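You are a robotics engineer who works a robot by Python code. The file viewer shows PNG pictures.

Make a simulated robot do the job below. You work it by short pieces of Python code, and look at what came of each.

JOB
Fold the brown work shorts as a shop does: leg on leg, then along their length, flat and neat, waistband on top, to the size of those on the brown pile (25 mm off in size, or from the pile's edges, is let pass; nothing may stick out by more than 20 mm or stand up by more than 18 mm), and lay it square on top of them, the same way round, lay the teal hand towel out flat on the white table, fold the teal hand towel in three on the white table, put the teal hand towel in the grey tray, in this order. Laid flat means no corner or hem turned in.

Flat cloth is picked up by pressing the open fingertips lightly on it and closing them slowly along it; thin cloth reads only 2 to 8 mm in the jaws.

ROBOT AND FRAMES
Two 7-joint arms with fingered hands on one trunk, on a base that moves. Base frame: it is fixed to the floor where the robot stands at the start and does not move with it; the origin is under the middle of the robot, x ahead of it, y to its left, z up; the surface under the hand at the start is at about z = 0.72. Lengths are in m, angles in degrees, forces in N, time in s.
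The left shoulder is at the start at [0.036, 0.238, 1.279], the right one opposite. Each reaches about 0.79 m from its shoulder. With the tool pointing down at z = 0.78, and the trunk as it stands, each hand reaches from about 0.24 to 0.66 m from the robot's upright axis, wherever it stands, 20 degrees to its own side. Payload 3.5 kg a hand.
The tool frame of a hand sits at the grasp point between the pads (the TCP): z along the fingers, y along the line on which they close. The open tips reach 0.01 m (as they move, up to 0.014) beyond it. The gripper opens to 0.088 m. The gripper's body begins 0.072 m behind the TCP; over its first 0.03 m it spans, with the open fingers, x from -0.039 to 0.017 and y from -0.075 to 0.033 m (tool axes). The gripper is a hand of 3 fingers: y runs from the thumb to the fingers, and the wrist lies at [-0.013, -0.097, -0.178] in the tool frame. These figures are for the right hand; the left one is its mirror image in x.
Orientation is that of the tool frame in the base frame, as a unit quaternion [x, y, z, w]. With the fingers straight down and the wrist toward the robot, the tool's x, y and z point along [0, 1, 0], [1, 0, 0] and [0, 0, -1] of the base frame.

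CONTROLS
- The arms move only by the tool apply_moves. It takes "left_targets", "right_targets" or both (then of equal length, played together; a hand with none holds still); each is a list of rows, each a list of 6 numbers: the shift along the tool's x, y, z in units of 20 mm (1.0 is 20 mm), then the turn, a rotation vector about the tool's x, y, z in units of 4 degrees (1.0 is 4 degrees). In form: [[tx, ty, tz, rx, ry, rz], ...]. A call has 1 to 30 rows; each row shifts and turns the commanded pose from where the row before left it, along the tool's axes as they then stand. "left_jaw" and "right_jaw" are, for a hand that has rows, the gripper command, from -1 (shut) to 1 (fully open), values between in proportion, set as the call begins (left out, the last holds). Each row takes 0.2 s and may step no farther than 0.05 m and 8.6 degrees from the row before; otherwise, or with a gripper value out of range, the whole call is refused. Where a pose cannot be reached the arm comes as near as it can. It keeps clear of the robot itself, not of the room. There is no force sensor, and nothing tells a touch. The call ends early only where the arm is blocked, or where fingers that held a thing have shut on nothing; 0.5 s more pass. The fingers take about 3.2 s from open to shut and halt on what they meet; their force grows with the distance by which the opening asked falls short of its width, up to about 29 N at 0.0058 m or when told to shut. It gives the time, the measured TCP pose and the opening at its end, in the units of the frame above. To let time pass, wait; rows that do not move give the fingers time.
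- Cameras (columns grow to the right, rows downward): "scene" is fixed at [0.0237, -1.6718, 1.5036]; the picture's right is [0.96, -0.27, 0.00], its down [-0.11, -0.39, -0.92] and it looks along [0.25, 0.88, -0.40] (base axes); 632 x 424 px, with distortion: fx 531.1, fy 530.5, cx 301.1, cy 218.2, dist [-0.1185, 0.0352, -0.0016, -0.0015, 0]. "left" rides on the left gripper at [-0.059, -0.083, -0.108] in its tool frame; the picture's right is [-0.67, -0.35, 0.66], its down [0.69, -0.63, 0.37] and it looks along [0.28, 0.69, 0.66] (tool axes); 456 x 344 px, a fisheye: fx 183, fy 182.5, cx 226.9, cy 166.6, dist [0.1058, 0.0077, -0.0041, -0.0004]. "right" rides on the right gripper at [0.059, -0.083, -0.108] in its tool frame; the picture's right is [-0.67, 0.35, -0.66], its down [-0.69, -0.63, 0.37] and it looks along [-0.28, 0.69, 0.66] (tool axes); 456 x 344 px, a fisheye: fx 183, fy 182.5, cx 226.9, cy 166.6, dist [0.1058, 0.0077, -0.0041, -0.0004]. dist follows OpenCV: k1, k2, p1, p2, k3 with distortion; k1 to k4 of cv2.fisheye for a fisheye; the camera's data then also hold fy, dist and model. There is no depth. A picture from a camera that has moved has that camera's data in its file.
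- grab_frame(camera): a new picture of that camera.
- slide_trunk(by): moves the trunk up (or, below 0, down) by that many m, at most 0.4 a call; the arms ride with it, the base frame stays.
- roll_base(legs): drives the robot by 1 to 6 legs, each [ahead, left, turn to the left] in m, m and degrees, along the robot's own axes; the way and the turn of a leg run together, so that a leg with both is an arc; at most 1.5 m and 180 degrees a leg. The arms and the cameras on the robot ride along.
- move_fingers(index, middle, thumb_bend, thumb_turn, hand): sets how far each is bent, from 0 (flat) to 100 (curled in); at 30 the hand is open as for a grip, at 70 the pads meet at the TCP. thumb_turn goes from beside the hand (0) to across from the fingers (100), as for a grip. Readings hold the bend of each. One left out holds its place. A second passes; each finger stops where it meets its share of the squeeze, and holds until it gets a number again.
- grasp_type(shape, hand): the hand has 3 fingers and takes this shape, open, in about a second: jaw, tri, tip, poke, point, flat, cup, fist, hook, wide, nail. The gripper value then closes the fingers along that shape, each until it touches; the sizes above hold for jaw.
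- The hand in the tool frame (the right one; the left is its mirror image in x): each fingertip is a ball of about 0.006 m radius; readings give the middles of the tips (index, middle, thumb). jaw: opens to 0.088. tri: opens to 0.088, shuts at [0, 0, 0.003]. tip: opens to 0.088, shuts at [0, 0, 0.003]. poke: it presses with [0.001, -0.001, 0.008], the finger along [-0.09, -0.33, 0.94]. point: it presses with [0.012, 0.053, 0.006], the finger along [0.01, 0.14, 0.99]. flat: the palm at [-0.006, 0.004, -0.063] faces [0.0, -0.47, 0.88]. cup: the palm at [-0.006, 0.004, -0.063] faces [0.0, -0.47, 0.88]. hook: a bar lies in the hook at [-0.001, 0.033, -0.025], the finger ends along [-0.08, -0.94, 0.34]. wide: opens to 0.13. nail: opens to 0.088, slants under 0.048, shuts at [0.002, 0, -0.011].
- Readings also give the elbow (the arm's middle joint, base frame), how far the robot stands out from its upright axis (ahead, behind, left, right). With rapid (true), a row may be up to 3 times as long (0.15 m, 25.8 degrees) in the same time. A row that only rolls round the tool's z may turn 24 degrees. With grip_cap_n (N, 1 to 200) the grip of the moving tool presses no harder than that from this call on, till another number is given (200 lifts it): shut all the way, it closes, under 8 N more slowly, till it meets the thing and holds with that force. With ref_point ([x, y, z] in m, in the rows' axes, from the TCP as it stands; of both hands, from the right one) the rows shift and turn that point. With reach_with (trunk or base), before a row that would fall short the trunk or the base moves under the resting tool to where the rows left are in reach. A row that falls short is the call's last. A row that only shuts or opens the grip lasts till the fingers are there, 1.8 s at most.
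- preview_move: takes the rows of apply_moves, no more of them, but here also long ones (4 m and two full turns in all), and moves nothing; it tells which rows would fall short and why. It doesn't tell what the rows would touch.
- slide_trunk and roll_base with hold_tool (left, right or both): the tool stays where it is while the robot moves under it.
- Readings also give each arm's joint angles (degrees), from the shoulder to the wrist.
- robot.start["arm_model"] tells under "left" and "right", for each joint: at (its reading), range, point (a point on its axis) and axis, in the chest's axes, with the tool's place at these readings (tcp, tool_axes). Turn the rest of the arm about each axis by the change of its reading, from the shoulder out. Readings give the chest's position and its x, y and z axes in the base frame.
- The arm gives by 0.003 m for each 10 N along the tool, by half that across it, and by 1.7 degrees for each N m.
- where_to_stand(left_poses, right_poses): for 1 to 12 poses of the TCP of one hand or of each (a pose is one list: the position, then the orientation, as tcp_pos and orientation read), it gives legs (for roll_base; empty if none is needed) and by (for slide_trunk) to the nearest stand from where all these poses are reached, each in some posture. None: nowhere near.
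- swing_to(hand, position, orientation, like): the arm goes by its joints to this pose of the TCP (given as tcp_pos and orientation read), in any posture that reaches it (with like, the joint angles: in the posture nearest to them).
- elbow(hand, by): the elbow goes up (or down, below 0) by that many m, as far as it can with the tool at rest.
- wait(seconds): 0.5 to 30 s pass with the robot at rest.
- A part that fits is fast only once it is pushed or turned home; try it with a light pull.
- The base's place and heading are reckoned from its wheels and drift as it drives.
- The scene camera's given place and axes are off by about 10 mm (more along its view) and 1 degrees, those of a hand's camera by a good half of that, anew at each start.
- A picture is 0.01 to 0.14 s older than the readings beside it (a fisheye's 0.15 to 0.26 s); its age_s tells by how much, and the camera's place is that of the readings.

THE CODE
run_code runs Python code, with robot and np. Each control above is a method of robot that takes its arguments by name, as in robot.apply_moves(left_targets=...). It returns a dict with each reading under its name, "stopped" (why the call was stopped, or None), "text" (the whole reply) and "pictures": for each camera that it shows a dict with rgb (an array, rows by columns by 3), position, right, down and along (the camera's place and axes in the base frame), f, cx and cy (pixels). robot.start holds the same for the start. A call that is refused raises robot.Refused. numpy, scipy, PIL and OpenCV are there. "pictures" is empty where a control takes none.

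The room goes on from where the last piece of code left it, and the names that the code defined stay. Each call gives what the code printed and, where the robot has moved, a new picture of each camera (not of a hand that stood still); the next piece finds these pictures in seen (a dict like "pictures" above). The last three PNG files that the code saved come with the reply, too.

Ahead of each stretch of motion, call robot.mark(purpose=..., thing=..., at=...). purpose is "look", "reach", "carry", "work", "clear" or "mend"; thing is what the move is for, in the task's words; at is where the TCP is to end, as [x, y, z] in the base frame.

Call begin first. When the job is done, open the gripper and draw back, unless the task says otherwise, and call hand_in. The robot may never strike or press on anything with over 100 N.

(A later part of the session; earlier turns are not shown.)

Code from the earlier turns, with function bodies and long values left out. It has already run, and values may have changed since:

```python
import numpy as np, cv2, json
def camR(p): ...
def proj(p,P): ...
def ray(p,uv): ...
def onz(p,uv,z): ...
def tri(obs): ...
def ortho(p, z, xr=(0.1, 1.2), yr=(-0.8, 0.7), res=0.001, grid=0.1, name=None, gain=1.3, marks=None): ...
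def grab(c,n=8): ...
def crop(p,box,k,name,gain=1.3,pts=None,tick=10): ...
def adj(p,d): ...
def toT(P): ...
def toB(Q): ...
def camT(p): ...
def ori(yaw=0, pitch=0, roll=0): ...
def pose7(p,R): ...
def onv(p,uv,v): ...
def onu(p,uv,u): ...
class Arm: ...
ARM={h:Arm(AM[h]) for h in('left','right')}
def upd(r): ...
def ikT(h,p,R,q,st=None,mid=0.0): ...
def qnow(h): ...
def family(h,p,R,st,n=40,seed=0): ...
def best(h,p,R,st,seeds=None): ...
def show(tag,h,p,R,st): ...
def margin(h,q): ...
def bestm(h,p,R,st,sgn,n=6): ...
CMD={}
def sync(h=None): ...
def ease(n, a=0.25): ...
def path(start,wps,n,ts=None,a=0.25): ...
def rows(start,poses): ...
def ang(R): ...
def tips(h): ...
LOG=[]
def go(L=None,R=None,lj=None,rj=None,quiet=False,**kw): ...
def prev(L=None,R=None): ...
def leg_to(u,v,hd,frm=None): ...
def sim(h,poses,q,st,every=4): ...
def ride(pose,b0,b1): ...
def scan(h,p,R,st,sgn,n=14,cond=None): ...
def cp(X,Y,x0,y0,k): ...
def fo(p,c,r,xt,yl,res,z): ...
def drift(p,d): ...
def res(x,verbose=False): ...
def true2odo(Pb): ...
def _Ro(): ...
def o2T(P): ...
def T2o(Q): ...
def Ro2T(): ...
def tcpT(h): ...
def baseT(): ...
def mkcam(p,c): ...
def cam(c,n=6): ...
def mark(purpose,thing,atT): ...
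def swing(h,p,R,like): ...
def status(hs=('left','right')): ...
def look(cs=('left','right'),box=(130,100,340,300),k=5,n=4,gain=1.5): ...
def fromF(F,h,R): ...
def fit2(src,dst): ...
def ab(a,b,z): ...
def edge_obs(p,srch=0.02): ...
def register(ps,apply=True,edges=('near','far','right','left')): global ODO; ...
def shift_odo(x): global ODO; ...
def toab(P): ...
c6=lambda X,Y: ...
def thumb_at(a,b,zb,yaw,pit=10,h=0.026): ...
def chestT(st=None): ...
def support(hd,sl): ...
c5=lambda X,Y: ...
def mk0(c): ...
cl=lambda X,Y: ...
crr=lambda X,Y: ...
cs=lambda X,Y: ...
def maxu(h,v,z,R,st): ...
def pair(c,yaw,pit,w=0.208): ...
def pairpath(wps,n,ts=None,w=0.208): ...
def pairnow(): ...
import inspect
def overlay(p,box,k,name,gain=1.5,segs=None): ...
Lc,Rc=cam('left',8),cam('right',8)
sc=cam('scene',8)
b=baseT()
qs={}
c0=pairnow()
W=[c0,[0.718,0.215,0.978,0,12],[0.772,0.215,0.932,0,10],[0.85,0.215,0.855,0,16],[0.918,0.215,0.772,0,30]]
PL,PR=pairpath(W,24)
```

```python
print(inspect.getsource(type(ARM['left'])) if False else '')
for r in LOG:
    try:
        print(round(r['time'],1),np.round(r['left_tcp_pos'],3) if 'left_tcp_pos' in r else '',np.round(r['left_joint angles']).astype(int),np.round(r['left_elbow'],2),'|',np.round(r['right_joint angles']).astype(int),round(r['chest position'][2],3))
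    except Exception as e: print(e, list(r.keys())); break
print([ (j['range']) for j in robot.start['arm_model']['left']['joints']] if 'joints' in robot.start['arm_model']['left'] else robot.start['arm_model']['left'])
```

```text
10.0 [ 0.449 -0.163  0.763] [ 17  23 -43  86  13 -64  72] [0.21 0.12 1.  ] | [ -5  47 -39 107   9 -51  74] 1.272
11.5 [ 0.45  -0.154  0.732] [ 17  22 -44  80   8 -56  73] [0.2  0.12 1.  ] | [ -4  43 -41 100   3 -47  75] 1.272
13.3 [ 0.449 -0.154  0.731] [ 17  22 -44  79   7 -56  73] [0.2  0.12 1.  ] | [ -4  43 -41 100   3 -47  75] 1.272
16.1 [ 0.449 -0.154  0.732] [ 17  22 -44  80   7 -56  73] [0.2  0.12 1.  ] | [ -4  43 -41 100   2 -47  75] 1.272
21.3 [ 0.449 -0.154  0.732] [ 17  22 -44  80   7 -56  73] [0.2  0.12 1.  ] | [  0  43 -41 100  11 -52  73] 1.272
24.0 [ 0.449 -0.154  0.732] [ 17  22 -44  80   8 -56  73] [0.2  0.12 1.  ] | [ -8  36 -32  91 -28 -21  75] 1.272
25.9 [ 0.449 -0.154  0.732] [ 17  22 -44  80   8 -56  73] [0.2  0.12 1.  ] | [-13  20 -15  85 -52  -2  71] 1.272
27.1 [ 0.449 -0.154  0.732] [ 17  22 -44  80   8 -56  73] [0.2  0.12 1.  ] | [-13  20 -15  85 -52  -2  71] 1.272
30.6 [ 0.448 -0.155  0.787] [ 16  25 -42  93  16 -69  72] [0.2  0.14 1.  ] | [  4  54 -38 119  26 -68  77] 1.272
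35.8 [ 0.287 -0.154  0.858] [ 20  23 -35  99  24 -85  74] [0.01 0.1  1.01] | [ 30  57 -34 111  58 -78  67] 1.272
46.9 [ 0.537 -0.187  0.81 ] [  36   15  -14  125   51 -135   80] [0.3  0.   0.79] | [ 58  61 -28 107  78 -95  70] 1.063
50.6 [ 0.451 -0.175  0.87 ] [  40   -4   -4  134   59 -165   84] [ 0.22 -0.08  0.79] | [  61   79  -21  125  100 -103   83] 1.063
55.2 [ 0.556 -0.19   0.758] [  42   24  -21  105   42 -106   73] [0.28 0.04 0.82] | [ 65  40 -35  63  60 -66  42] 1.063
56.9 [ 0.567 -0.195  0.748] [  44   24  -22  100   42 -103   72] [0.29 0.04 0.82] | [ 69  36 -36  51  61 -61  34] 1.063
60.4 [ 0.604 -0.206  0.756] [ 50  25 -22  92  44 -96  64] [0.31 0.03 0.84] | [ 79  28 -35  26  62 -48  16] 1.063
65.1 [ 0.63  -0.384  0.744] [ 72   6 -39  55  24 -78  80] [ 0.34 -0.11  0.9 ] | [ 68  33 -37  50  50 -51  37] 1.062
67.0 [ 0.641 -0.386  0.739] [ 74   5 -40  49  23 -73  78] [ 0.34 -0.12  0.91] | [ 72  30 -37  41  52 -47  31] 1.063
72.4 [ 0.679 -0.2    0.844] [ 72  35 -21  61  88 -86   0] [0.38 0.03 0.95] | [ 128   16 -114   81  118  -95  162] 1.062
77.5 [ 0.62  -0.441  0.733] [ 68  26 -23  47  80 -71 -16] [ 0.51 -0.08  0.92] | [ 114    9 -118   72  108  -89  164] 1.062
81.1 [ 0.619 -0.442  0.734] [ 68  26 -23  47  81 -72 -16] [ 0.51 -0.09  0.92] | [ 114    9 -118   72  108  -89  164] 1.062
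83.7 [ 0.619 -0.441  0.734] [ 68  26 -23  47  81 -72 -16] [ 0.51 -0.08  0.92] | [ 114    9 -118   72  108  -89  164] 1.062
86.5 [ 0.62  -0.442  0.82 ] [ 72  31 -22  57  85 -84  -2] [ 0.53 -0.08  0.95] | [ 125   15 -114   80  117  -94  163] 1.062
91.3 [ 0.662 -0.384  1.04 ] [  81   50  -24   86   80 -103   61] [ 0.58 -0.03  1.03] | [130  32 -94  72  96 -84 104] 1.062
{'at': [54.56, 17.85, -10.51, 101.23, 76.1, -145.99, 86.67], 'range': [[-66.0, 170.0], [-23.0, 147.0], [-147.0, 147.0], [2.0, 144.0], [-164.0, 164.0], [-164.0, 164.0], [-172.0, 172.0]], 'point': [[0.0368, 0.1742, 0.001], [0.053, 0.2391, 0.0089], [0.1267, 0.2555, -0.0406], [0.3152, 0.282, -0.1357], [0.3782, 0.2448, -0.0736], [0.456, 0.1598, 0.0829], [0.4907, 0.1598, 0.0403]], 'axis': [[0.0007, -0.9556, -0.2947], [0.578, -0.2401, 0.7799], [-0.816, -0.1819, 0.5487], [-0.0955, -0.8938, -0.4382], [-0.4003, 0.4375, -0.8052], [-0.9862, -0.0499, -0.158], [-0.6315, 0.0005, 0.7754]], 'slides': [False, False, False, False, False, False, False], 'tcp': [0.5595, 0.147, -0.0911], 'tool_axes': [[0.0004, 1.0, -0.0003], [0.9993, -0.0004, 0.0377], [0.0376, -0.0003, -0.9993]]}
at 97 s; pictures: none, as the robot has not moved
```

```python
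A=ARM['left']
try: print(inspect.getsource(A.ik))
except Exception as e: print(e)
def replay(h,q0,q1,mid,n=20):
    A=ARM[h]; q=np.radians(q0); p0,R0_=A.fk(q)[:2]; p1,R1_=A.fk(np.radians(q1))[:2]
    for p,R in path((p0,R0_),[(p1,R1_)],n): q,ep,er=A.ik(p,R,q,mid=mid)
    e=np.linalg.norm(A.fk(q,True)[2][3]-A.fk(np.radians(q1),True)[2][3])
    return np.round(np.degrees(q)-q1),round(e,3)
for i in(0,8,11,12,15,21,22-1):
    for h in('left','right'):
        if i+1>=len(LOG): continue
        q0=np.array(LOG[i][h+'_joint angles']); q1=np.array(LOG[i+1][h+'_joint angles'])
        print(i,h,[replay(h,q0,q1,m) for m in(0,0.05)])
```

```text
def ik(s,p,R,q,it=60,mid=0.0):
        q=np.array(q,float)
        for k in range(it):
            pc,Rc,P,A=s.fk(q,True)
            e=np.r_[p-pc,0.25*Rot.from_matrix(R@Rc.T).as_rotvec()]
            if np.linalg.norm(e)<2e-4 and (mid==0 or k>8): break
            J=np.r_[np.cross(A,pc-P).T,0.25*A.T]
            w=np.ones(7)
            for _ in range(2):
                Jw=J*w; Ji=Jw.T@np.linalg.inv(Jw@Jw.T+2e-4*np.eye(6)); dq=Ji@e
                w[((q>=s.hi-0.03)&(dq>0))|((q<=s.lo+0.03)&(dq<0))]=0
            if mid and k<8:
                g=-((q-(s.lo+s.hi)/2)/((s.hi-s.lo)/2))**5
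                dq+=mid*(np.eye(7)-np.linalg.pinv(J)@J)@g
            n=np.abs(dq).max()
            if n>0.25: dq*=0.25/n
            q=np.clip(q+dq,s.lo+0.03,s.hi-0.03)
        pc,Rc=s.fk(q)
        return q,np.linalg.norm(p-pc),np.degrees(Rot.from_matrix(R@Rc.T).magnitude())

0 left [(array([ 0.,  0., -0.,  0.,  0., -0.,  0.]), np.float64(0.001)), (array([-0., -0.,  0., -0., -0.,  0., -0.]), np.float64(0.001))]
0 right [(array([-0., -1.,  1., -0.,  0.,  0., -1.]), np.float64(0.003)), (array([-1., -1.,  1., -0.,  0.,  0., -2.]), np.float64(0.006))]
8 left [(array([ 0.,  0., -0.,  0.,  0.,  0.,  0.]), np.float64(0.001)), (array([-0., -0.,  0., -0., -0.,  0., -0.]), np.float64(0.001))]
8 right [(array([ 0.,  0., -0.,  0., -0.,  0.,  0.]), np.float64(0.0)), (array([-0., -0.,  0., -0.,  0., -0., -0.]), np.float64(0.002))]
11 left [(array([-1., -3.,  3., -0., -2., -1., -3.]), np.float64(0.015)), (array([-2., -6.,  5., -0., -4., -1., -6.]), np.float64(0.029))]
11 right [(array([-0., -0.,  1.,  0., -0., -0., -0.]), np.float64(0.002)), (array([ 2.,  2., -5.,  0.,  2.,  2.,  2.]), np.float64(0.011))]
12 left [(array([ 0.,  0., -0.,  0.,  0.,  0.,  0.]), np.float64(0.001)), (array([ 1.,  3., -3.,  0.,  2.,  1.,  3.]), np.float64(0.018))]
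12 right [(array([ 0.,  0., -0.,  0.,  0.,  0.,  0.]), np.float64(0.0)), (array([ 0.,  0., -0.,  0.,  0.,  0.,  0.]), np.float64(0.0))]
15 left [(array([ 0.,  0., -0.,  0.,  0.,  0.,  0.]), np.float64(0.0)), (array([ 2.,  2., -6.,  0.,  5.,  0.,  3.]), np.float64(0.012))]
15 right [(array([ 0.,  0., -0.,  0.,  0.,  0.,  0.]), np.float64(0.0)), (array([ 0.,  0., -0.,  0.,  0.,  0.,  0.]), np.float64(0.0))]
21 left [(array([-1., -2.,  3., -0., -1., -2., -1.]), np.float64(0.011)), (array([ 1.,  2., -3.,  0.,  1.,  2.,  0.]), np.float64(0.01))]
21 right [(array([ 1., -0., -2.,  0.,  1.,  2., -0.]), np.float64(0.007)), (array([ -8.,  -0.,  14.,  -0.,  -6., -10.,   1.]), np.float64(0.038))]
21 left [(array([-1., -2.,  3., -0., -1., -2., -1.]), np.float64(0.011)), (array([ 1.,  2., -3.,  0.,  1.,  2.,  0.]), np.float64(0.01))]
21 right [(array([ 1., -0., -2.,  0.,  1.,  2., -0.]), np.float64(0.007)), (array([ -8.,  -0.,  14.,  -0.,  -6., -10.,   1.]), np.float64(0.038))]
at 97 s; pictures: none, as the robot has not moved
```

```python
def sim(h,poses,q,st,every=4,mid=0.0):
    for i,(p,R) in enumerate(poses):
        s_=st[i] if isinstance(st,list) else st
        q,ep,er,P=ikT(h,p,R,q,s_,mid=mid)
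        if i%every==every-1 or i==len(poses)-1 or ep>0.002: print(h,i,np.round(p,3),'e%.3f'%ep,'m%d'%margin(h,q).min(),np.round(np.degrees(q)),np.round(P[3],3))
    return q
for h in('left','right'):
    sts=[(b[0],b[1],b[2],s) for s in np.linspace(-0.2,-0.343,8)]
    qs[h]=sim(h,[CMD[h]]*8,qnow(h),sts,every=4)
for u0 in(b[0],0.05):
    print('u0',u0)
    for h,P in(('left',PL),('right',PR)): sim(h,P,qs[h],(u0,b[1],b[2],-0.343),every=4)
```

```text
left 3 [0.692 0.339 1.04 ] e0.000 m27 [  90.   26.   10.   83.   68. -136.   54.] [0.418 0.352 0.944]
left 7 [0.692 0.339 1.04 ] e0.000 m10 [ 109.   28.   14.   76.   76. -153.   64.] [0.454 0.336 0.927]
right 3 [0.698 0.132 1.039] e0.000 m32 [138.  34. -91.  69. 103. -91. 101.] [ 0.451 -0.146  1.166]
right 7 [0.698 0.132 1.039] e0.000 m19 [ 150.   33.  -87.   60.  113. -101.   96.] [ 0.452 -0.132  1.104]
u0 0.036814469150611796
left 3 [0.698 0.33  1.018] e0.000 m13 [ 106.   27.   13.   79.   75. -150.   63.] [0.454 0.335 0.906]
left 7 [0.723 0.319 0.972] e0.000 m26 [ 100.   27.    9.   79.   68. -137.   56.] [0.452 0.341 0.875]
left 11 [0.772 0.319 0.932] e0.000 m46 [ 100.   28.    4.   65.   59. -118.   44.] [0.451 0.343 0.879]
left 15 [0.84  0.319 0.865] e0.000 m47 [ 99.  27.  -3.  50.  47. -87.  29.] [0.451 0.34  0.87 ]
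left 19 [0.897 0.319 0.8  ] e0.000 m30 [ 99.  25.  -8.  32.  39. -53.  16.] [0.454 0.326 0.864]
left 23 [0.918 0.319 0.772] e0.000 m8 [105.  22. -10.  11.  41. -30.  -1.] [0.46  0.302 0.892]
right 3 [0.701 0.122 1.018] e0.000 m21 [ 149.   36.  -88.   67.  111. -100.   99.] [ 0.459 -0.148  1.1  ]
right 7 [0.723 0.111 0.972] e0.000 m25 [144.  38. -90.  71. 106. -95. 101.] [ 0.474 -0.16   1.08 ]
right 11 [0.772 0.111 0.932] e0.000 m32 [138.  33. -89.  58. 101. -89.  92.] [ 0.49  -0.139  1.046]
right 15 [0.84  0.111 0.865] e0.000 m40 [129.  26. -92.  44.  89. -73.  83.] [ 0.504 -0.11   0.992]
right 19 [0.897 0.111 0.8  ] e0.000 m20 [120.  14. -97.  22.  75. -53.  78.] [ 0.498 -0.065  0.928]
right 21 [0.911 0.111 0.781] e0.003 m9 [117.   9. -98.  11.  71. -45.  75.] [ 0.488 -0.043  0.901]
right 22 [0.915 0.111 0.777] e0.004 m9 [116.   8. -98.  11.  69. -44.  77.] [ 0.488 -0.044  0.896]
right 23 [0.918 0.111 0.772] e0.006 m9 [116.   8. -98.  12.  66. -43.  79.] [ 0.488 -0.045  0.893]
u0 0.05
left 3 [0.698 0.33  1.018] e0.000 m5 [ 105.   26.   15.   82.   80. -159.   69.] [0.468 0.332 0.901]
left 7 [0.723 0.319 0.972] e0.000 m20 [  99.   26.   11.   83.   71. -143.   59.] [0.464 0.339 0.868]
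left 11 [0.772 0.319 0.932] e0.000 m41 [  99.   28.    5.   70.   61. -123.   47.] [0.463 0.345 0.869]
left 15 [0.84  0.319 0.865] e0.000 m50 [ 96.  28.  -2.  57.  49. -92.  32.] [0.461 0.345 0.855]
left 19 [0.897 0.319 0.8  ] e0.000 m40 [ 94.  26.  -7.  43.  39. -59.  20.] [0.46  0.337 0.839]
left 23 [0.918 0.319 0.772] e0.000 m32 [ 94.  24.  -9.  35.  35. -42.  15.] [0.461 0.329 0.836]
right 3 [0.701 0.122 1.018] e0.000 m20 [ 150.   37.  -89.   70.  112. -101.  102.] [ 0.469 -0.154  1.105]
right 7 [0.723 0.111 0.972] e0.000 m24 [145.  39. -90.  74. 107. -96. 104.] [ 0.484 -0.166  1.085]
right 11 [0.772 0.111 0.932] e0.000 m31 [138.  35. -90.  63. 102. -90.  95.] [ 0.502 -0.148  1.051]
right 15 [0.84  0.111 0.865] e0.000 m40 [130.  29. -92.  51.  88. -75.  88.] [ 0.518 -0.123  0.999]
right 19 [0.897 0.111 0.8  ] e0.000 m34 [122.  21. -98.  36.  71. -58.  88.] [ 0.521 -0.092  0.943]
right 23 [0.918 0.111 0.772] e0.000 m23 [ 118.   14. -101.   26.   63.  -49.   90.] [ 0.514 -0.07   0.91 ]
at 97 s; pictures: none, as the robot has not moved
```

```python
c0=pairnow()
W=[c0,[0.711,0.215,0.995,0,12],[0.719,0.215,0.976,0,12],[0.742,0.215,0.960,0,11]]
PL,PR=pairpath(W,12,ts=[0.5,0.72,1.0])
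for h,P in(('left',PL),('right',PR)): sim(h,P,qnow(h),None,every=6)
mark('carry','brown work shorts',[0.918,0.111,0.772])
go(PL,PR)
sc=cam('scene',8); crop(sc,(310,120,450,245),9,'s.png',1.6)
Lc,Rc=cam('left',6),cam('right',6); crop(Lc,(200,100,456,344),5,'left.png',1.6,tick=20); crop(Rc,(0,100,300,344),5,'right.png',1.6,tick=20)
```

```text
left 5 [0.711 0.319 0.995] e0.000 m46 [  74.   23.    3.   83.   56. -112.   44.] [0.379 0.357 0.944]
left 11 [0.742 0.319 0.96 ] e0.000 m46 [  75.   23.    0.   73.   51. -101.   38.] [0.381 0.354 0.948]
right 5 [0.711 0.111 0.995] e0.000 m44 [125.  34. -97.  75.  91. -80. 108.] [ 0.458 -0.159  1.188]
right 11 [0.742 0.111 0.96 ] e0.000 m49 [120.  30. -97.  66.  88. -75. 102.] [ 0.466 -0.145  1.157]
left tcp [0.7419 0.3187 0.9597] [-0.1 11.  -0.1] err mm [-0.1 -0.3 -0.3] gap 0.0 bend [69.0, 70.0, 68.0, 100.0] 
    q [74.3, 23.5, 0.7, 74.2, 51.1, -101.4, 38.0] elb [0.378 0.353 0.948]
right tcp [0.7418 0.111  0.9598] [ 0.2 11.  -0.3] err mm [-0.2 -0.  -0.2] gap 0.0049 bend [66.0, 70.0, 69.0, 99.0] 
    q [120.0, 29.9, -96.1, 66.5, 87.5, -76.3, 101.7] elb [ 0.462 -0.148  1.158]
t 99.5 base [0.0368 0.019  7.8512] chest z 1.0611 trunk [-0.145, 0.31] out [0.77, 0.26, 0.35, 0.3]
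at 100 s; pictures: scene, right, left, s.png, left.png, right.png
```

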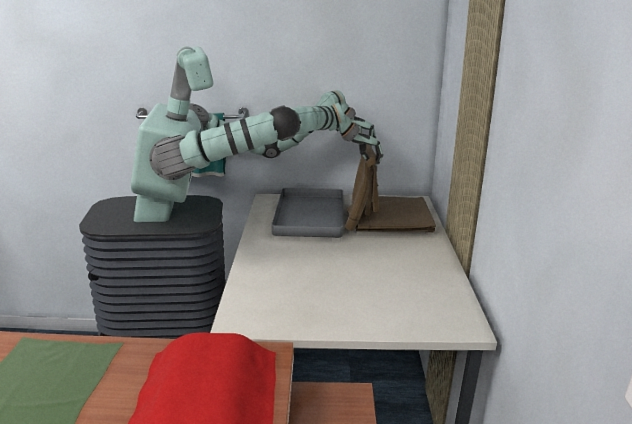

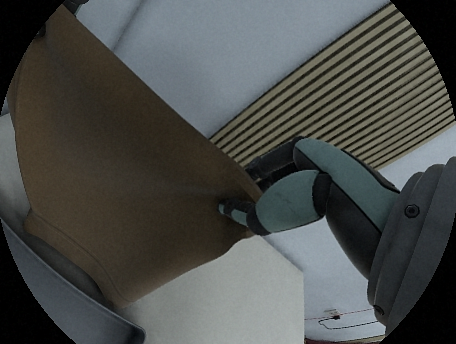

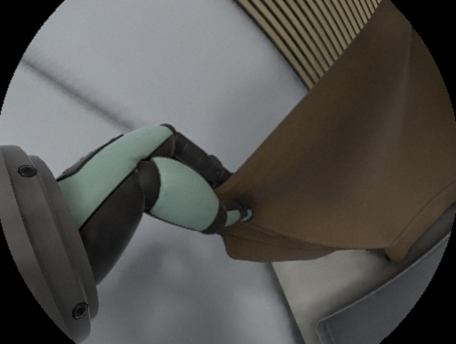

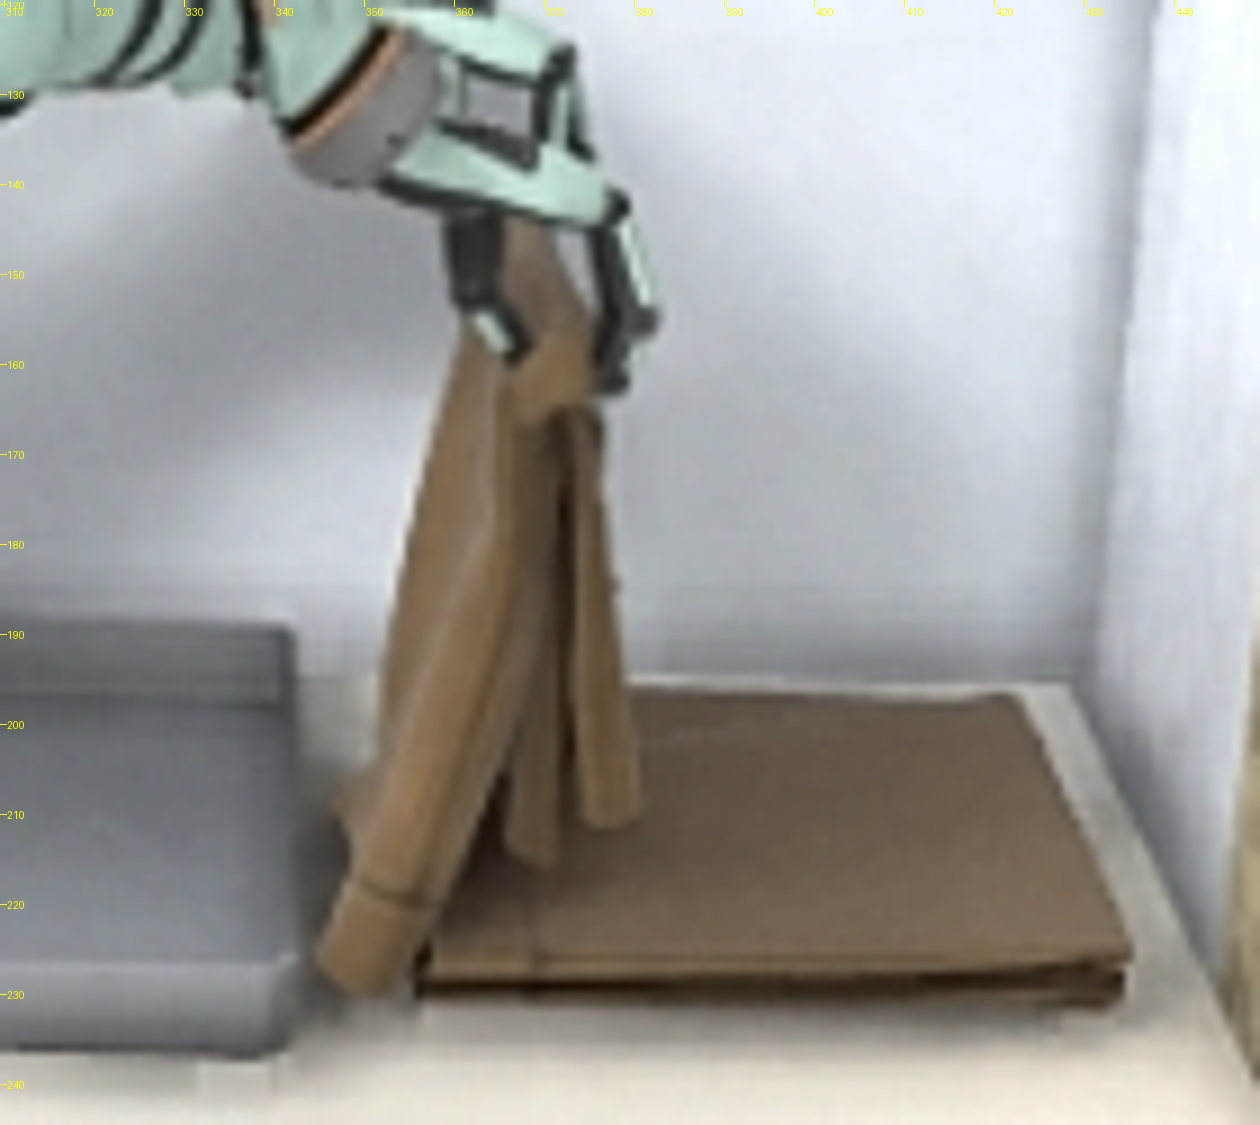

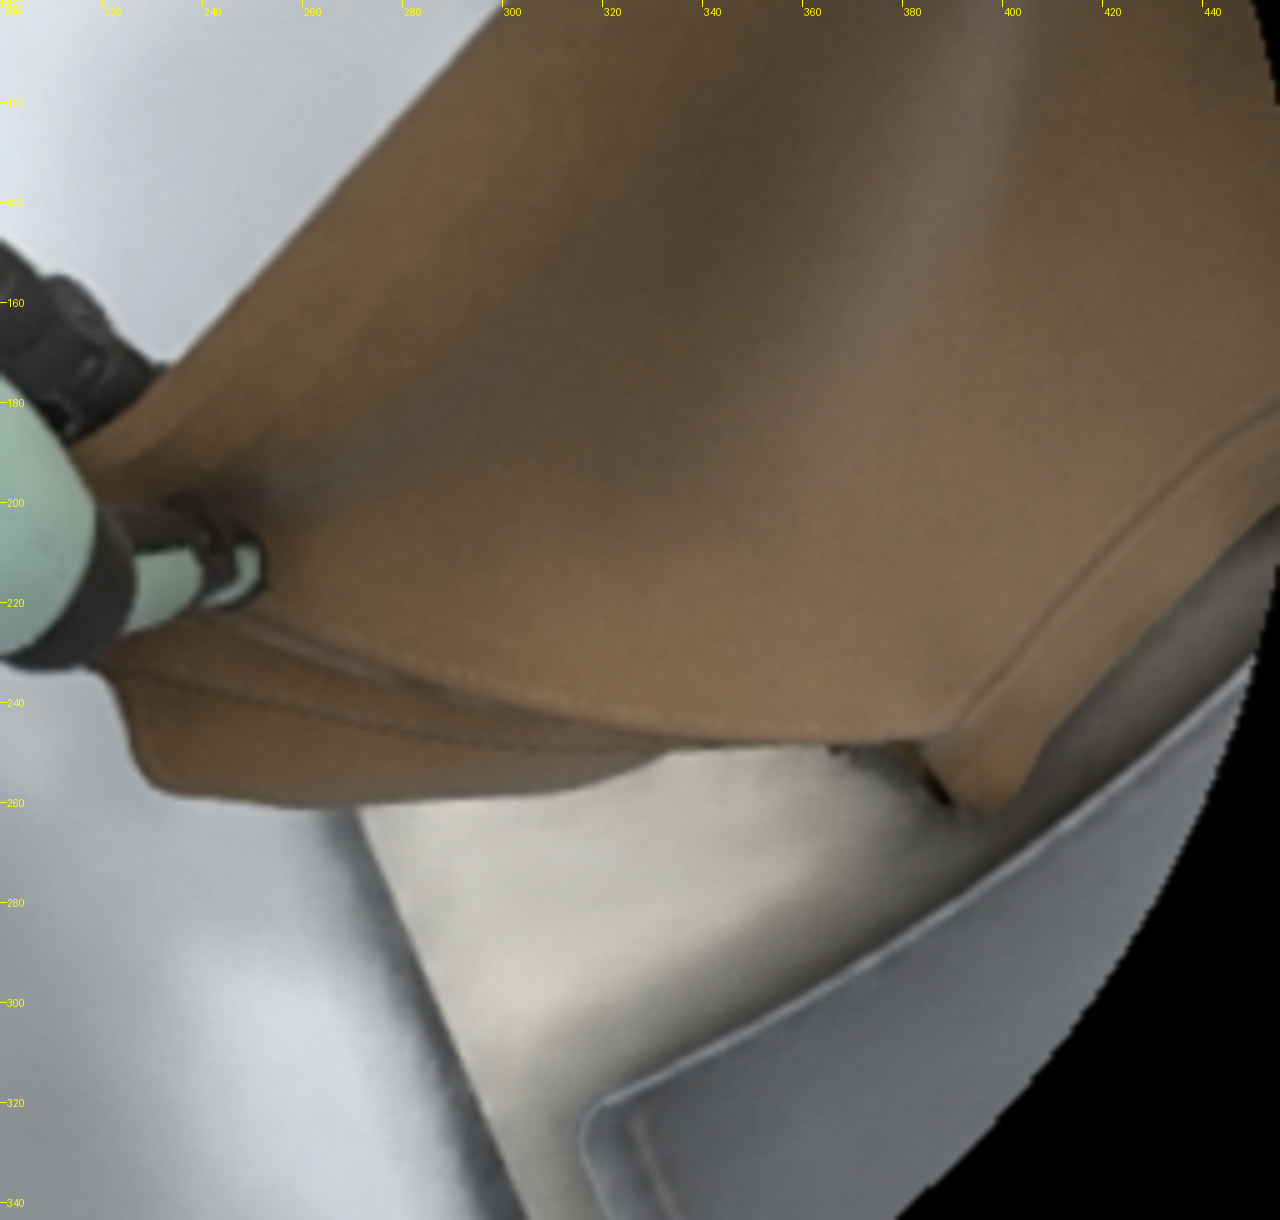

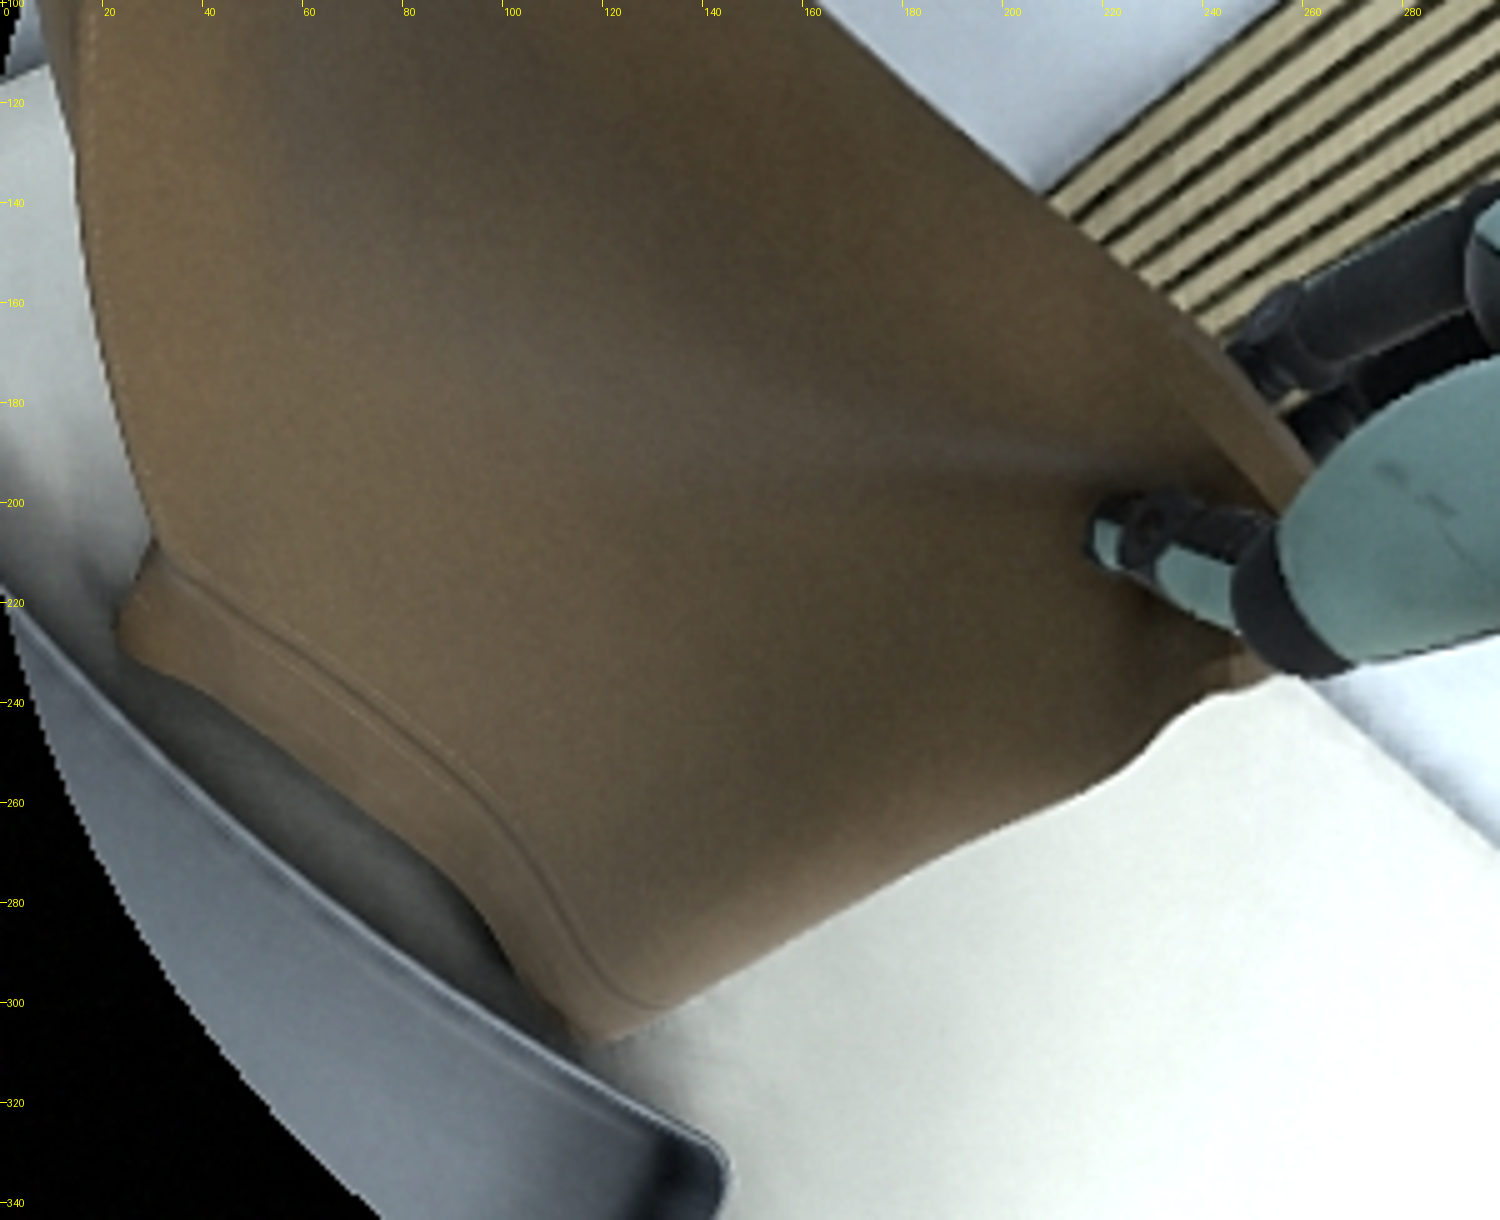

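```python
c0=[0.742,0.215,0.960,0,11]
W=[c0,[0.753,0.215,0.943,0,10],[0.773,0.215,0.927,0,10],[0.828,0.215,0.886,0,16]]
PL,PR=pairpath(W,11,ts=[0.2,0.43,1.0])
for h,P in(('left',PL),('right',PR)): sim(h,P,qnow(h),None,every=6)
r=prev(PL,PR)
```

```text
left 5 [0.785 0.319 0.918] e0.000 m45 [ 79.  23.  -3.  55.  45. -83.  29.] [0.392 0.344 0.967]
left 10 [0.828 0.319 0.886] e0.000 m34 [ 83.  21.  -7.  37.  39. -59.  18.] [0.402 0.329 0.987]
right 5 [0.785 0.111 0.918] e0.000 m45 [113.  22. -95.  48.  85. -67.  90.] [ 0.469 -0.115  1.111]
right 10 [0.828 0.111 0.886] e0.000 m22 [108.  11. -96.  24.  80. -55.  78.] [ 0.455 -0.07   1.064]
every row is in reach
left fingertips at the last pose, as now bent (base frame): [[0.888, 0.034, 0.883], [0.893, 0.047, 0.883], [0.877, 0.044, 0.88]]
right fingertips at the last pose, as now bent (base frame): [[0.831, -0.156, 0.886], [0.821, -0.169, 0.886], [0.817, -0.15, 0.885]]
at 102 s; pictures: scene
```

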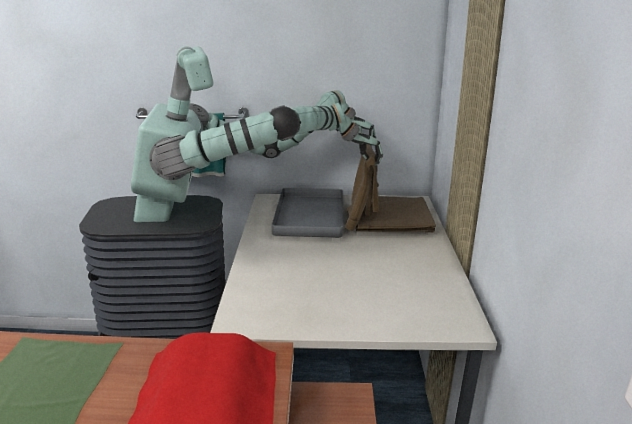

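```python
go(PL,PR)
sc=cam('scene',8); crop(sc,(320,140,450,245),10,'s.png',1.6)
Lc,Rc=cam('left',6),cam('right',6); crop(Lc,(200,100,456,344),5,'left.png',1.6,tick=20); crop(Rc,(0,100,300,344),5,'right.png',1.6,tick=20)
```

```text
left tcp [0.8287 0.3195 0.8858] [ 0.  15.8  0.1] err mm [ 0.7  0.5 -0.2] gap 0.0 bend [68.0, 70.0, 68.0, 100.0] 
    q [82.9, 21.6, -6.7, 38.7, 39.4, -61.0, 19.1] elb [0.398 0.329 0.986]
right tcp [0.8304 0.1118 0.8858] [ 0.2 16.   0.1] err mm [ 2.4  0.8 -0.2] gap 0.0014 bend [66.0, 71.0, 70.0, 99.0] 
    q [107.8, 11.0, -94.9, 24.7, 78.4, -55.2, 78.3] elb [ 0.453 -0.072  1.066]
t 104.5 base [0.0368 0.019  7.8512] chest z 1.0611 trunk [-0.145, 0.31] out [0.86, 0.26, 0.32, 0.31]
at 104 s; pictures: scene, right, left, s.png, left.png, right.png
```

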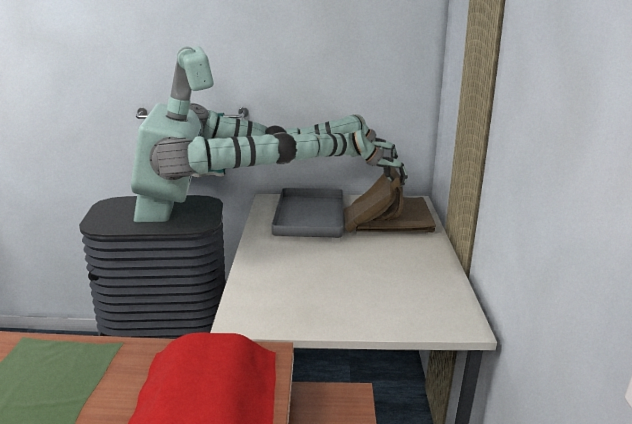

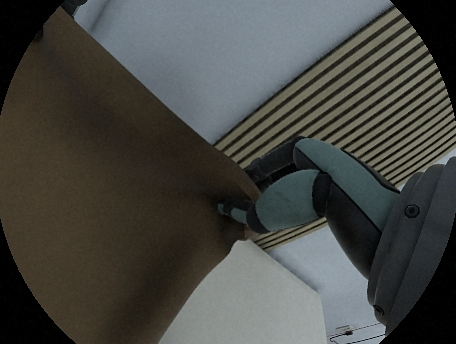

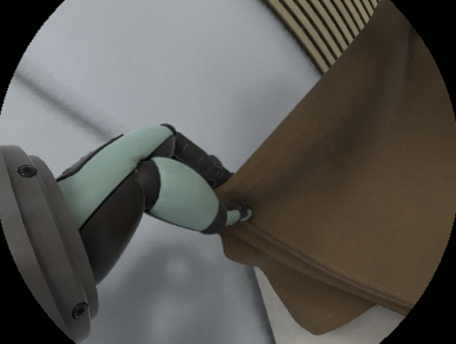

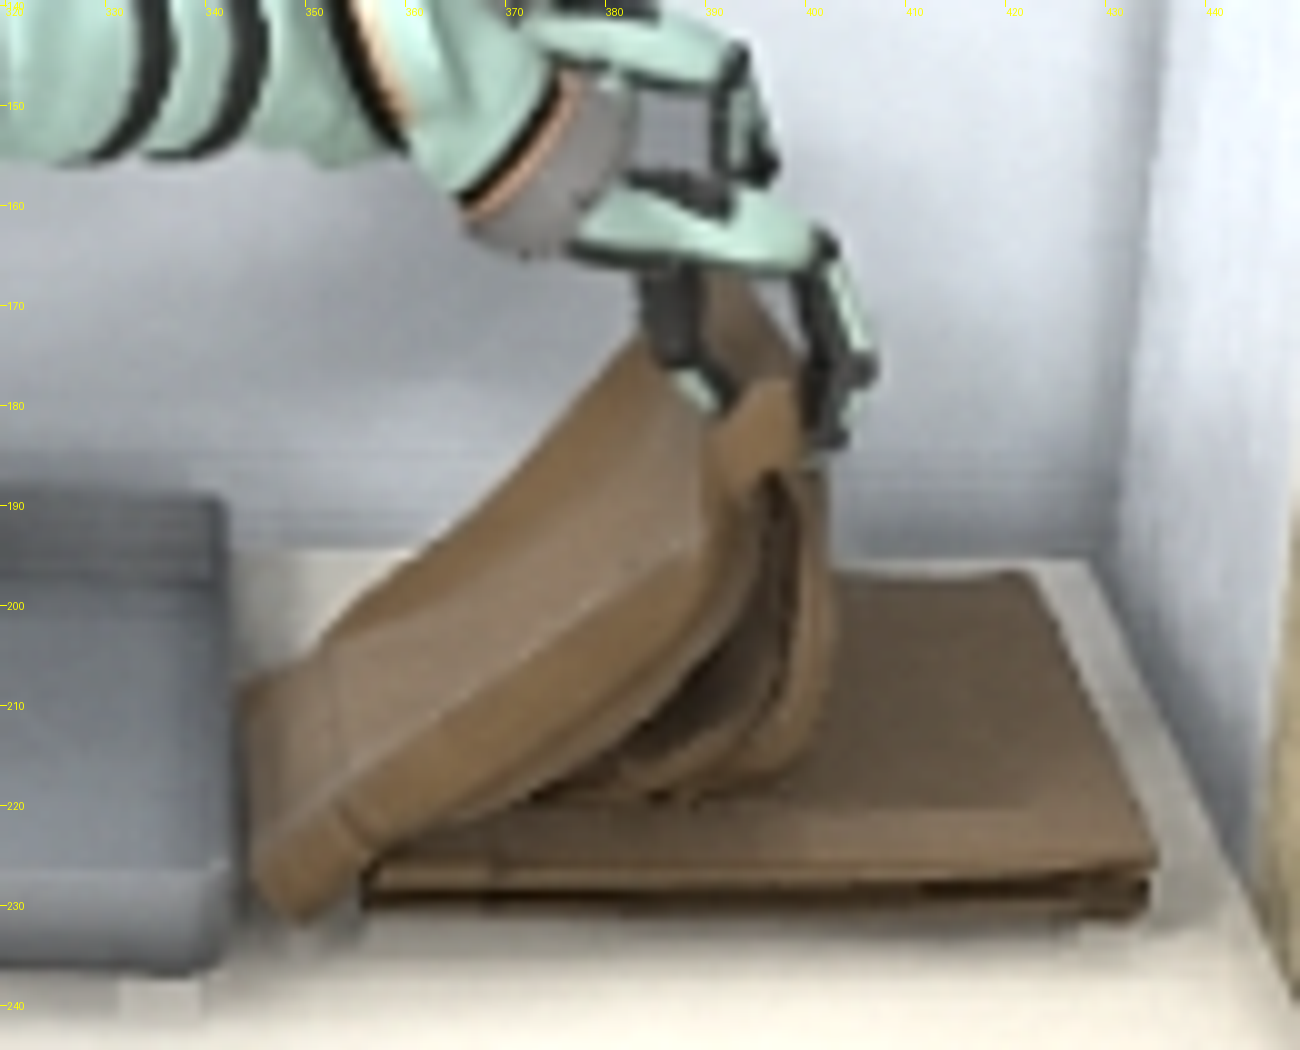

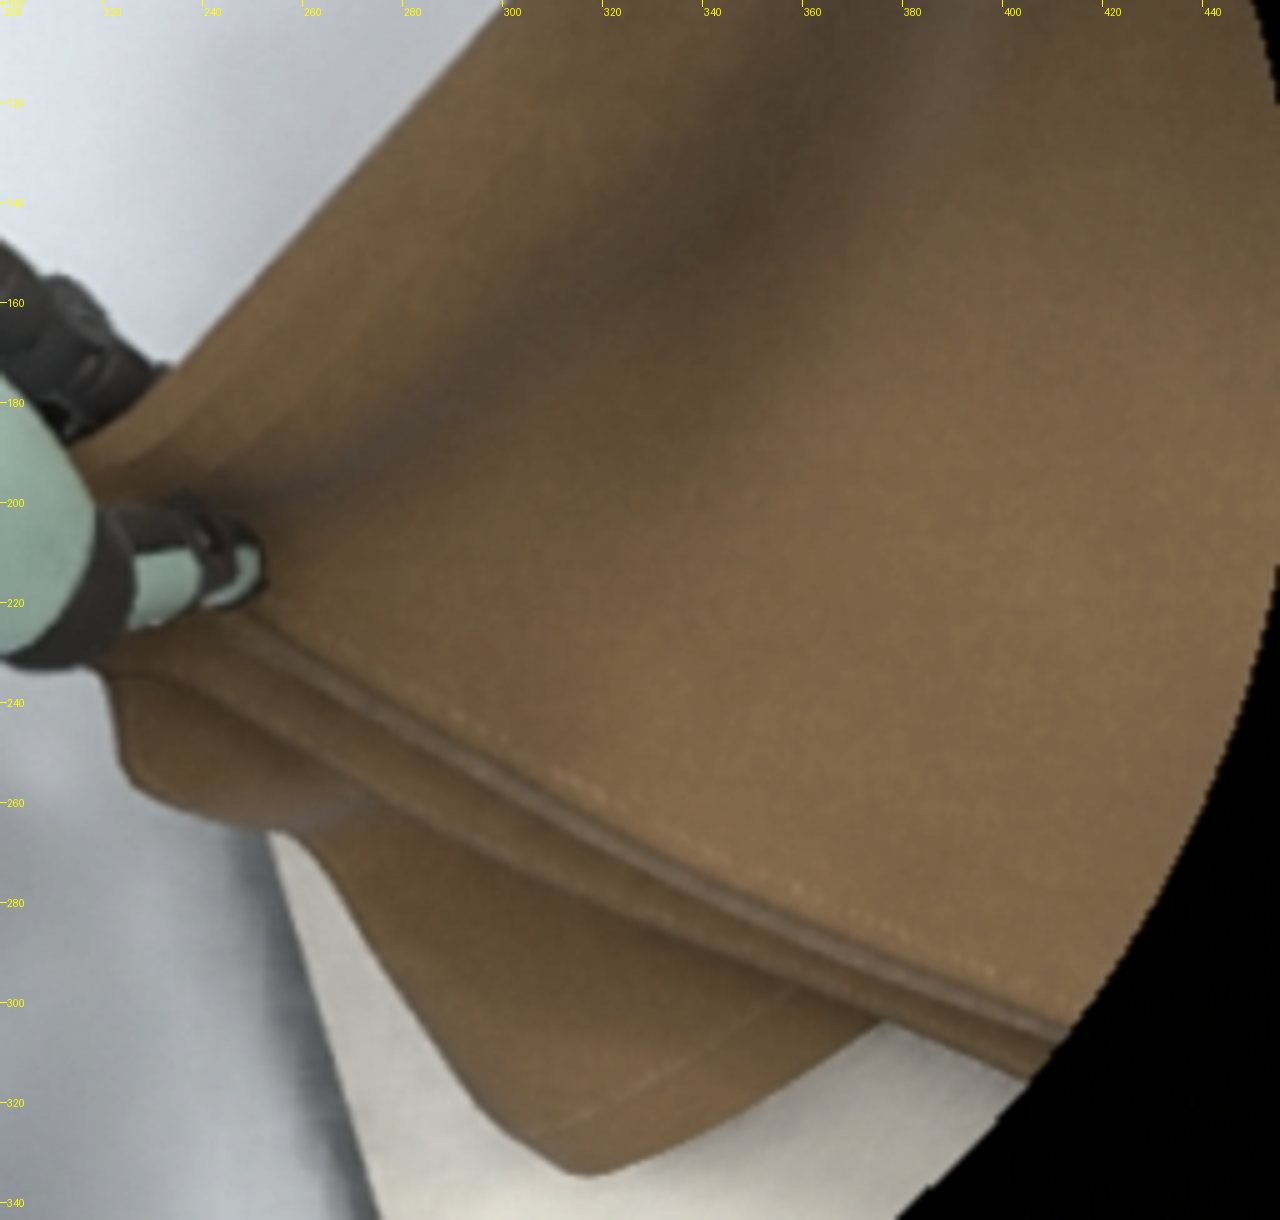

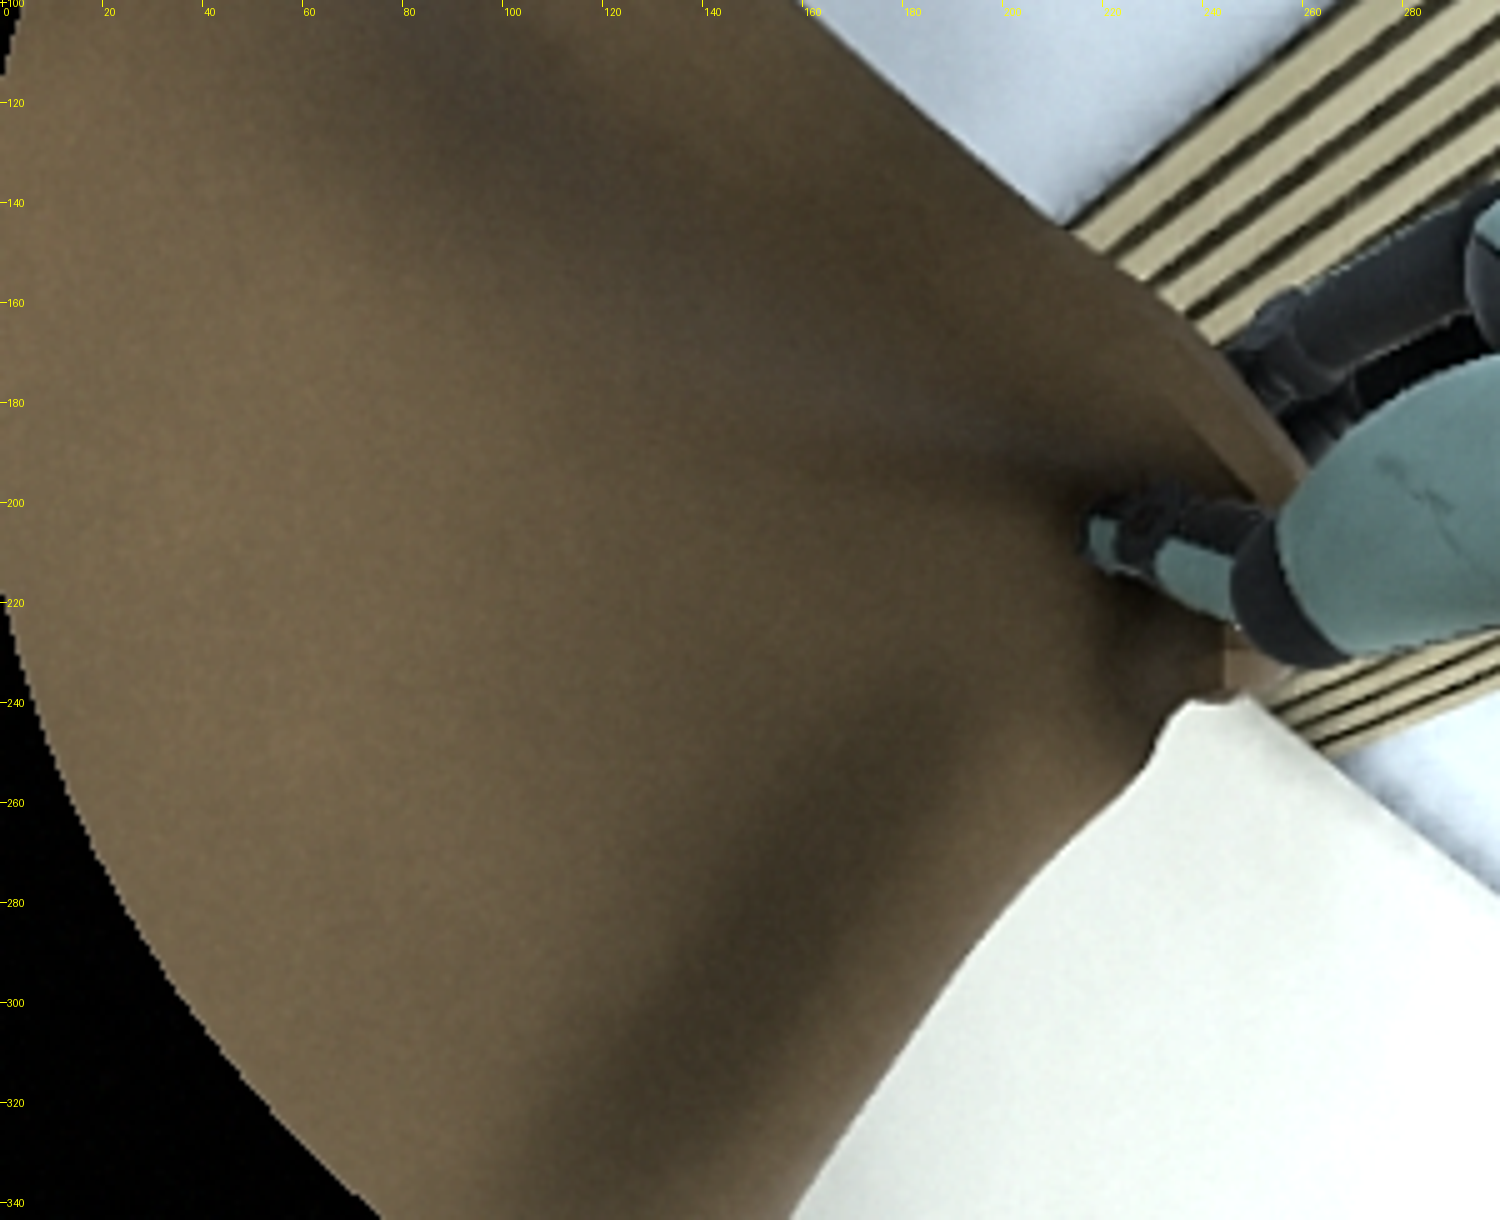

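```python
print('hem outer',onz(Lc,cp(585,1175,200,100,5),0.752),onz(Lc,cp(885,1020,200,100,5),0.75),onz(Lc,cp(330,905,200,100,5),0.755))
print('hem inner',onz(sc,cp(615,782,320,140,10),0.75),onz(sc,cp(690,795,320,140,10),0.747))
print('waist',onz(sc,cp(240,683,320,140,10),0.745),onv(sc,cp(300,925,320,140,10),0.08),onv(sc,cp(252,855,320,140,10),0.1))
b=baseT()
for h in('left','right'):
    sts=[(b[0],b[1],b[2],s) for s in np.linspace(-0.2,-0.343,8)]
    qs[h]=sim(h,[CMD[h]]*8,qnow(h),sts,every=4)
W=[[0.828,0.215,0.886,0,16],[0.885,0.215,0.843,0,21],[0.913,0.215,0.803,0,25],[0.921,0.215,0.775,0,27]]
PL,PR=pairpath(W,12)
for u0 in(b[0],0.05,0.07):
    print(u0)
    for h,P in(('left',PL),('right',PR)): sim(h,P,qs[h],(u0,b[1],b[2],-0.343),every=6)
r=upd(robot.slide_trunk(by=-0.143,hold_tool='both')); status()
sc=cam('scene',8); crop(sc,(60,100,460,380),3,'s.png',1.5,tick=20)
```

```text
hem outer [[0.7383 0.364  0.752 ]] [[0.7379 0.2968 0.75  ]] [[0.8217 0.4006 0.755 ]]
hem inner [[0.7864 0.1433 0.75  ]] [[0.8126 0.1397 0.747 ]]
waist [[0.6583 0.2399 0.745 ]] [[0.6741 0.08   0.7229]] [[0.6579 0.1    0.7399]]
left 3 [0.828 0.319 0.886] e0.000 m46 [ 87.  24.  -4.  49.  43. -75.  25.] [0.418 0.338 0.926]
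left 7 [0.828 0.319 0.886] e0.000 m50 [ 98.  27.   0.  56.  48. -93.  32.] [0.451 0.341 0.865]
right 3 [0.828 0.111 0.886] e0.000 m39 [118.  21. -93.  41.  81. -66.  86.] [ 0.484 -0.105  1.046]
right 7 [0.828 0.111 0.886] e0.000 m39 [130.  29. -89.  49.  87. -77.  87.] [ 0.503 -0.122  1.004]
0.036814469150611796
left 5 [0.902 0.319 0.822] e0.000 m17 [107.  24.  -6.  20.  39. -50.  10.] [0.459 0.31  0.906]
left 6 [0.91  0.319 0.809] e0.002 m8 [110.  23.  -7.  11.  40. -42.   5.] [0.46  0.301 0.919]
left 7 [0.915 0.319 0.798] e0.004 m8 [108.  23.  -9.  11.  41. -39.   4.] [0.46  0.301 0.912]
left 8 [0.918 0.319 0.788] e0.006 m6 [108.  23. -14.   9.  45. -35.   2.] [0.461 0.298 0.911]
left 9 [0.92  0.319 0.781] e0.007 m6 [108.  23. -25.   8.  55. -32.   2.] [0.461 0.295 0.906]
left 10 [0.921 0.319 0.777] e0.007 m7 [107.  24. -34.  10.  62. -31.   4.] [0.461 0.298 0.9  ]
left 11 [0.921 0.319 0.775] e0.007 m9 [107.  25. -41.  11.  67. -31.   6.] [0.46  0.301 0.897]
right 5 [0.902 0.111 0.822] e0.004 m9 [121.  10. -91.  11.  78. -52.  67.] [ 0.487 -0.044  0.929]
right 6 [0.91  0.111 0.809] e0.010 m15 [121.  13. -98.  17.  78. -50.  73.] [ 0.495 -0.058  0.925]
right 7 [0.915 0.111 0.798] e0.013 m16 [ 120.   13. -105.   18.   81.  -48.   76.] [ 0.496 -0.06   0.92 ]
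right 8 [0.918 0.111 0.788] e0.016 m16 [ 120.   12. -110.   18.   83.  -45.   78.] [ 0.496 -0.06   0.915]
right 9 [0.92  0.111 0.781] e0.017 m16 [ 120.   12. -115.   18.   85.  -44.   79.] [ 0.496 -0.06   0.911]
right 10 [0.921 0.111 0.777] e0.018 m16 [ 120.   12. -118.   18.   87.  -43.   80.] [ 0.496 -0.06   0.91 ]
right 11 [0.921 0.111 0.775] e0.018 m16 [ 120.   12. -120.   18.   88.  -42.   80.] [ 0.496 -0.059  0.909]
0.05
left 5 [0.902 0.319 0.822] e0.000 m34 [ 99.  25.  -5.  36.  39. -60.  18.] [0.467 0.327 0.867]
left 11 [0.921 0.319 0.775] e0.000 m23 [ 99.  23.  -8.  26.  37. -43.  10.] [0.468 0.317 0.863]
right 5 [0.902 0.111 0.822] e0.000 m25 [122.  17. -93.  27.  75. -58.  79.] [ 0.514 -0.076  0.944]
right 9 [0.92  0.111 0.781] e0.002 m9 [117.   9. -95.  11.  71. -46.  73.] [ 0.501 -0.043  0.902]
right 10 [0.921 0.111 0.777] e0.002 m9 [117.   8. -95.  11.  70. -46.  74.] [ 0.501 -0.043  0.9  ]
right 11 [0.921 0.111 0.775] e0.002 m9 [117.   8. -95.  11.  69. -46.  74.] [ 0.501 -0.043  0.899]
0.07
left 5 [0.902 0.319 0.822] e0.000 m47 [ 93.  26.  -4.  50.  40. -68.  23.] [0.479 0.34  0.835]
left 11 [0.921 0.319 0.775] e0.000 m41 [ 90.  25.  -6.  44.  35. -53.  19.] [0.475 0.336 0.82 ]
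right 5 [0.902 0.111 0.822] e0.000 m41 [124.  24. -94.  43.  72. -64.  90.] [ 0.543 -0.108  0.96 ]
right 11 [0.921 0.111 0.775] e0.000 m34 [119.  20. -98.  37.  64. -56.  94.] [ 0.542 -0.092  0.926]
left tcp [0.8272 0.319  0.8882] [ 0.1 16.   0.2] err mm [-0.8  0.   2.2] gap 0.0 bend [68.0, 70.0, 68.0, 100.0] 
    q [103.5, 28.7, 3.4, 69.3, 51.9, -108.0, 39.6] elb [0.481 0.347 0.83 ]
right tcp [0.827  0.1109 0.8885] [ 0.2 16.2  0.2] err mm [-1.  -0.1  2.5] gap 0.0014 bend [66.0, 71.0, 70.0, 99.0] 
    q [143.0, 37.0, -91.7, 63.7, 90.6, -83.8, 95.4] elb [ 0.527 -0.148  1.011]
t 107.3 base [0.0368 0.019  7.8512] chest z 0.8849 trunk [-0.002, 0.453] out [0.86, 0.26, 0.32, 0.3]
at 107 s; pictures: scene, right, s.png
```

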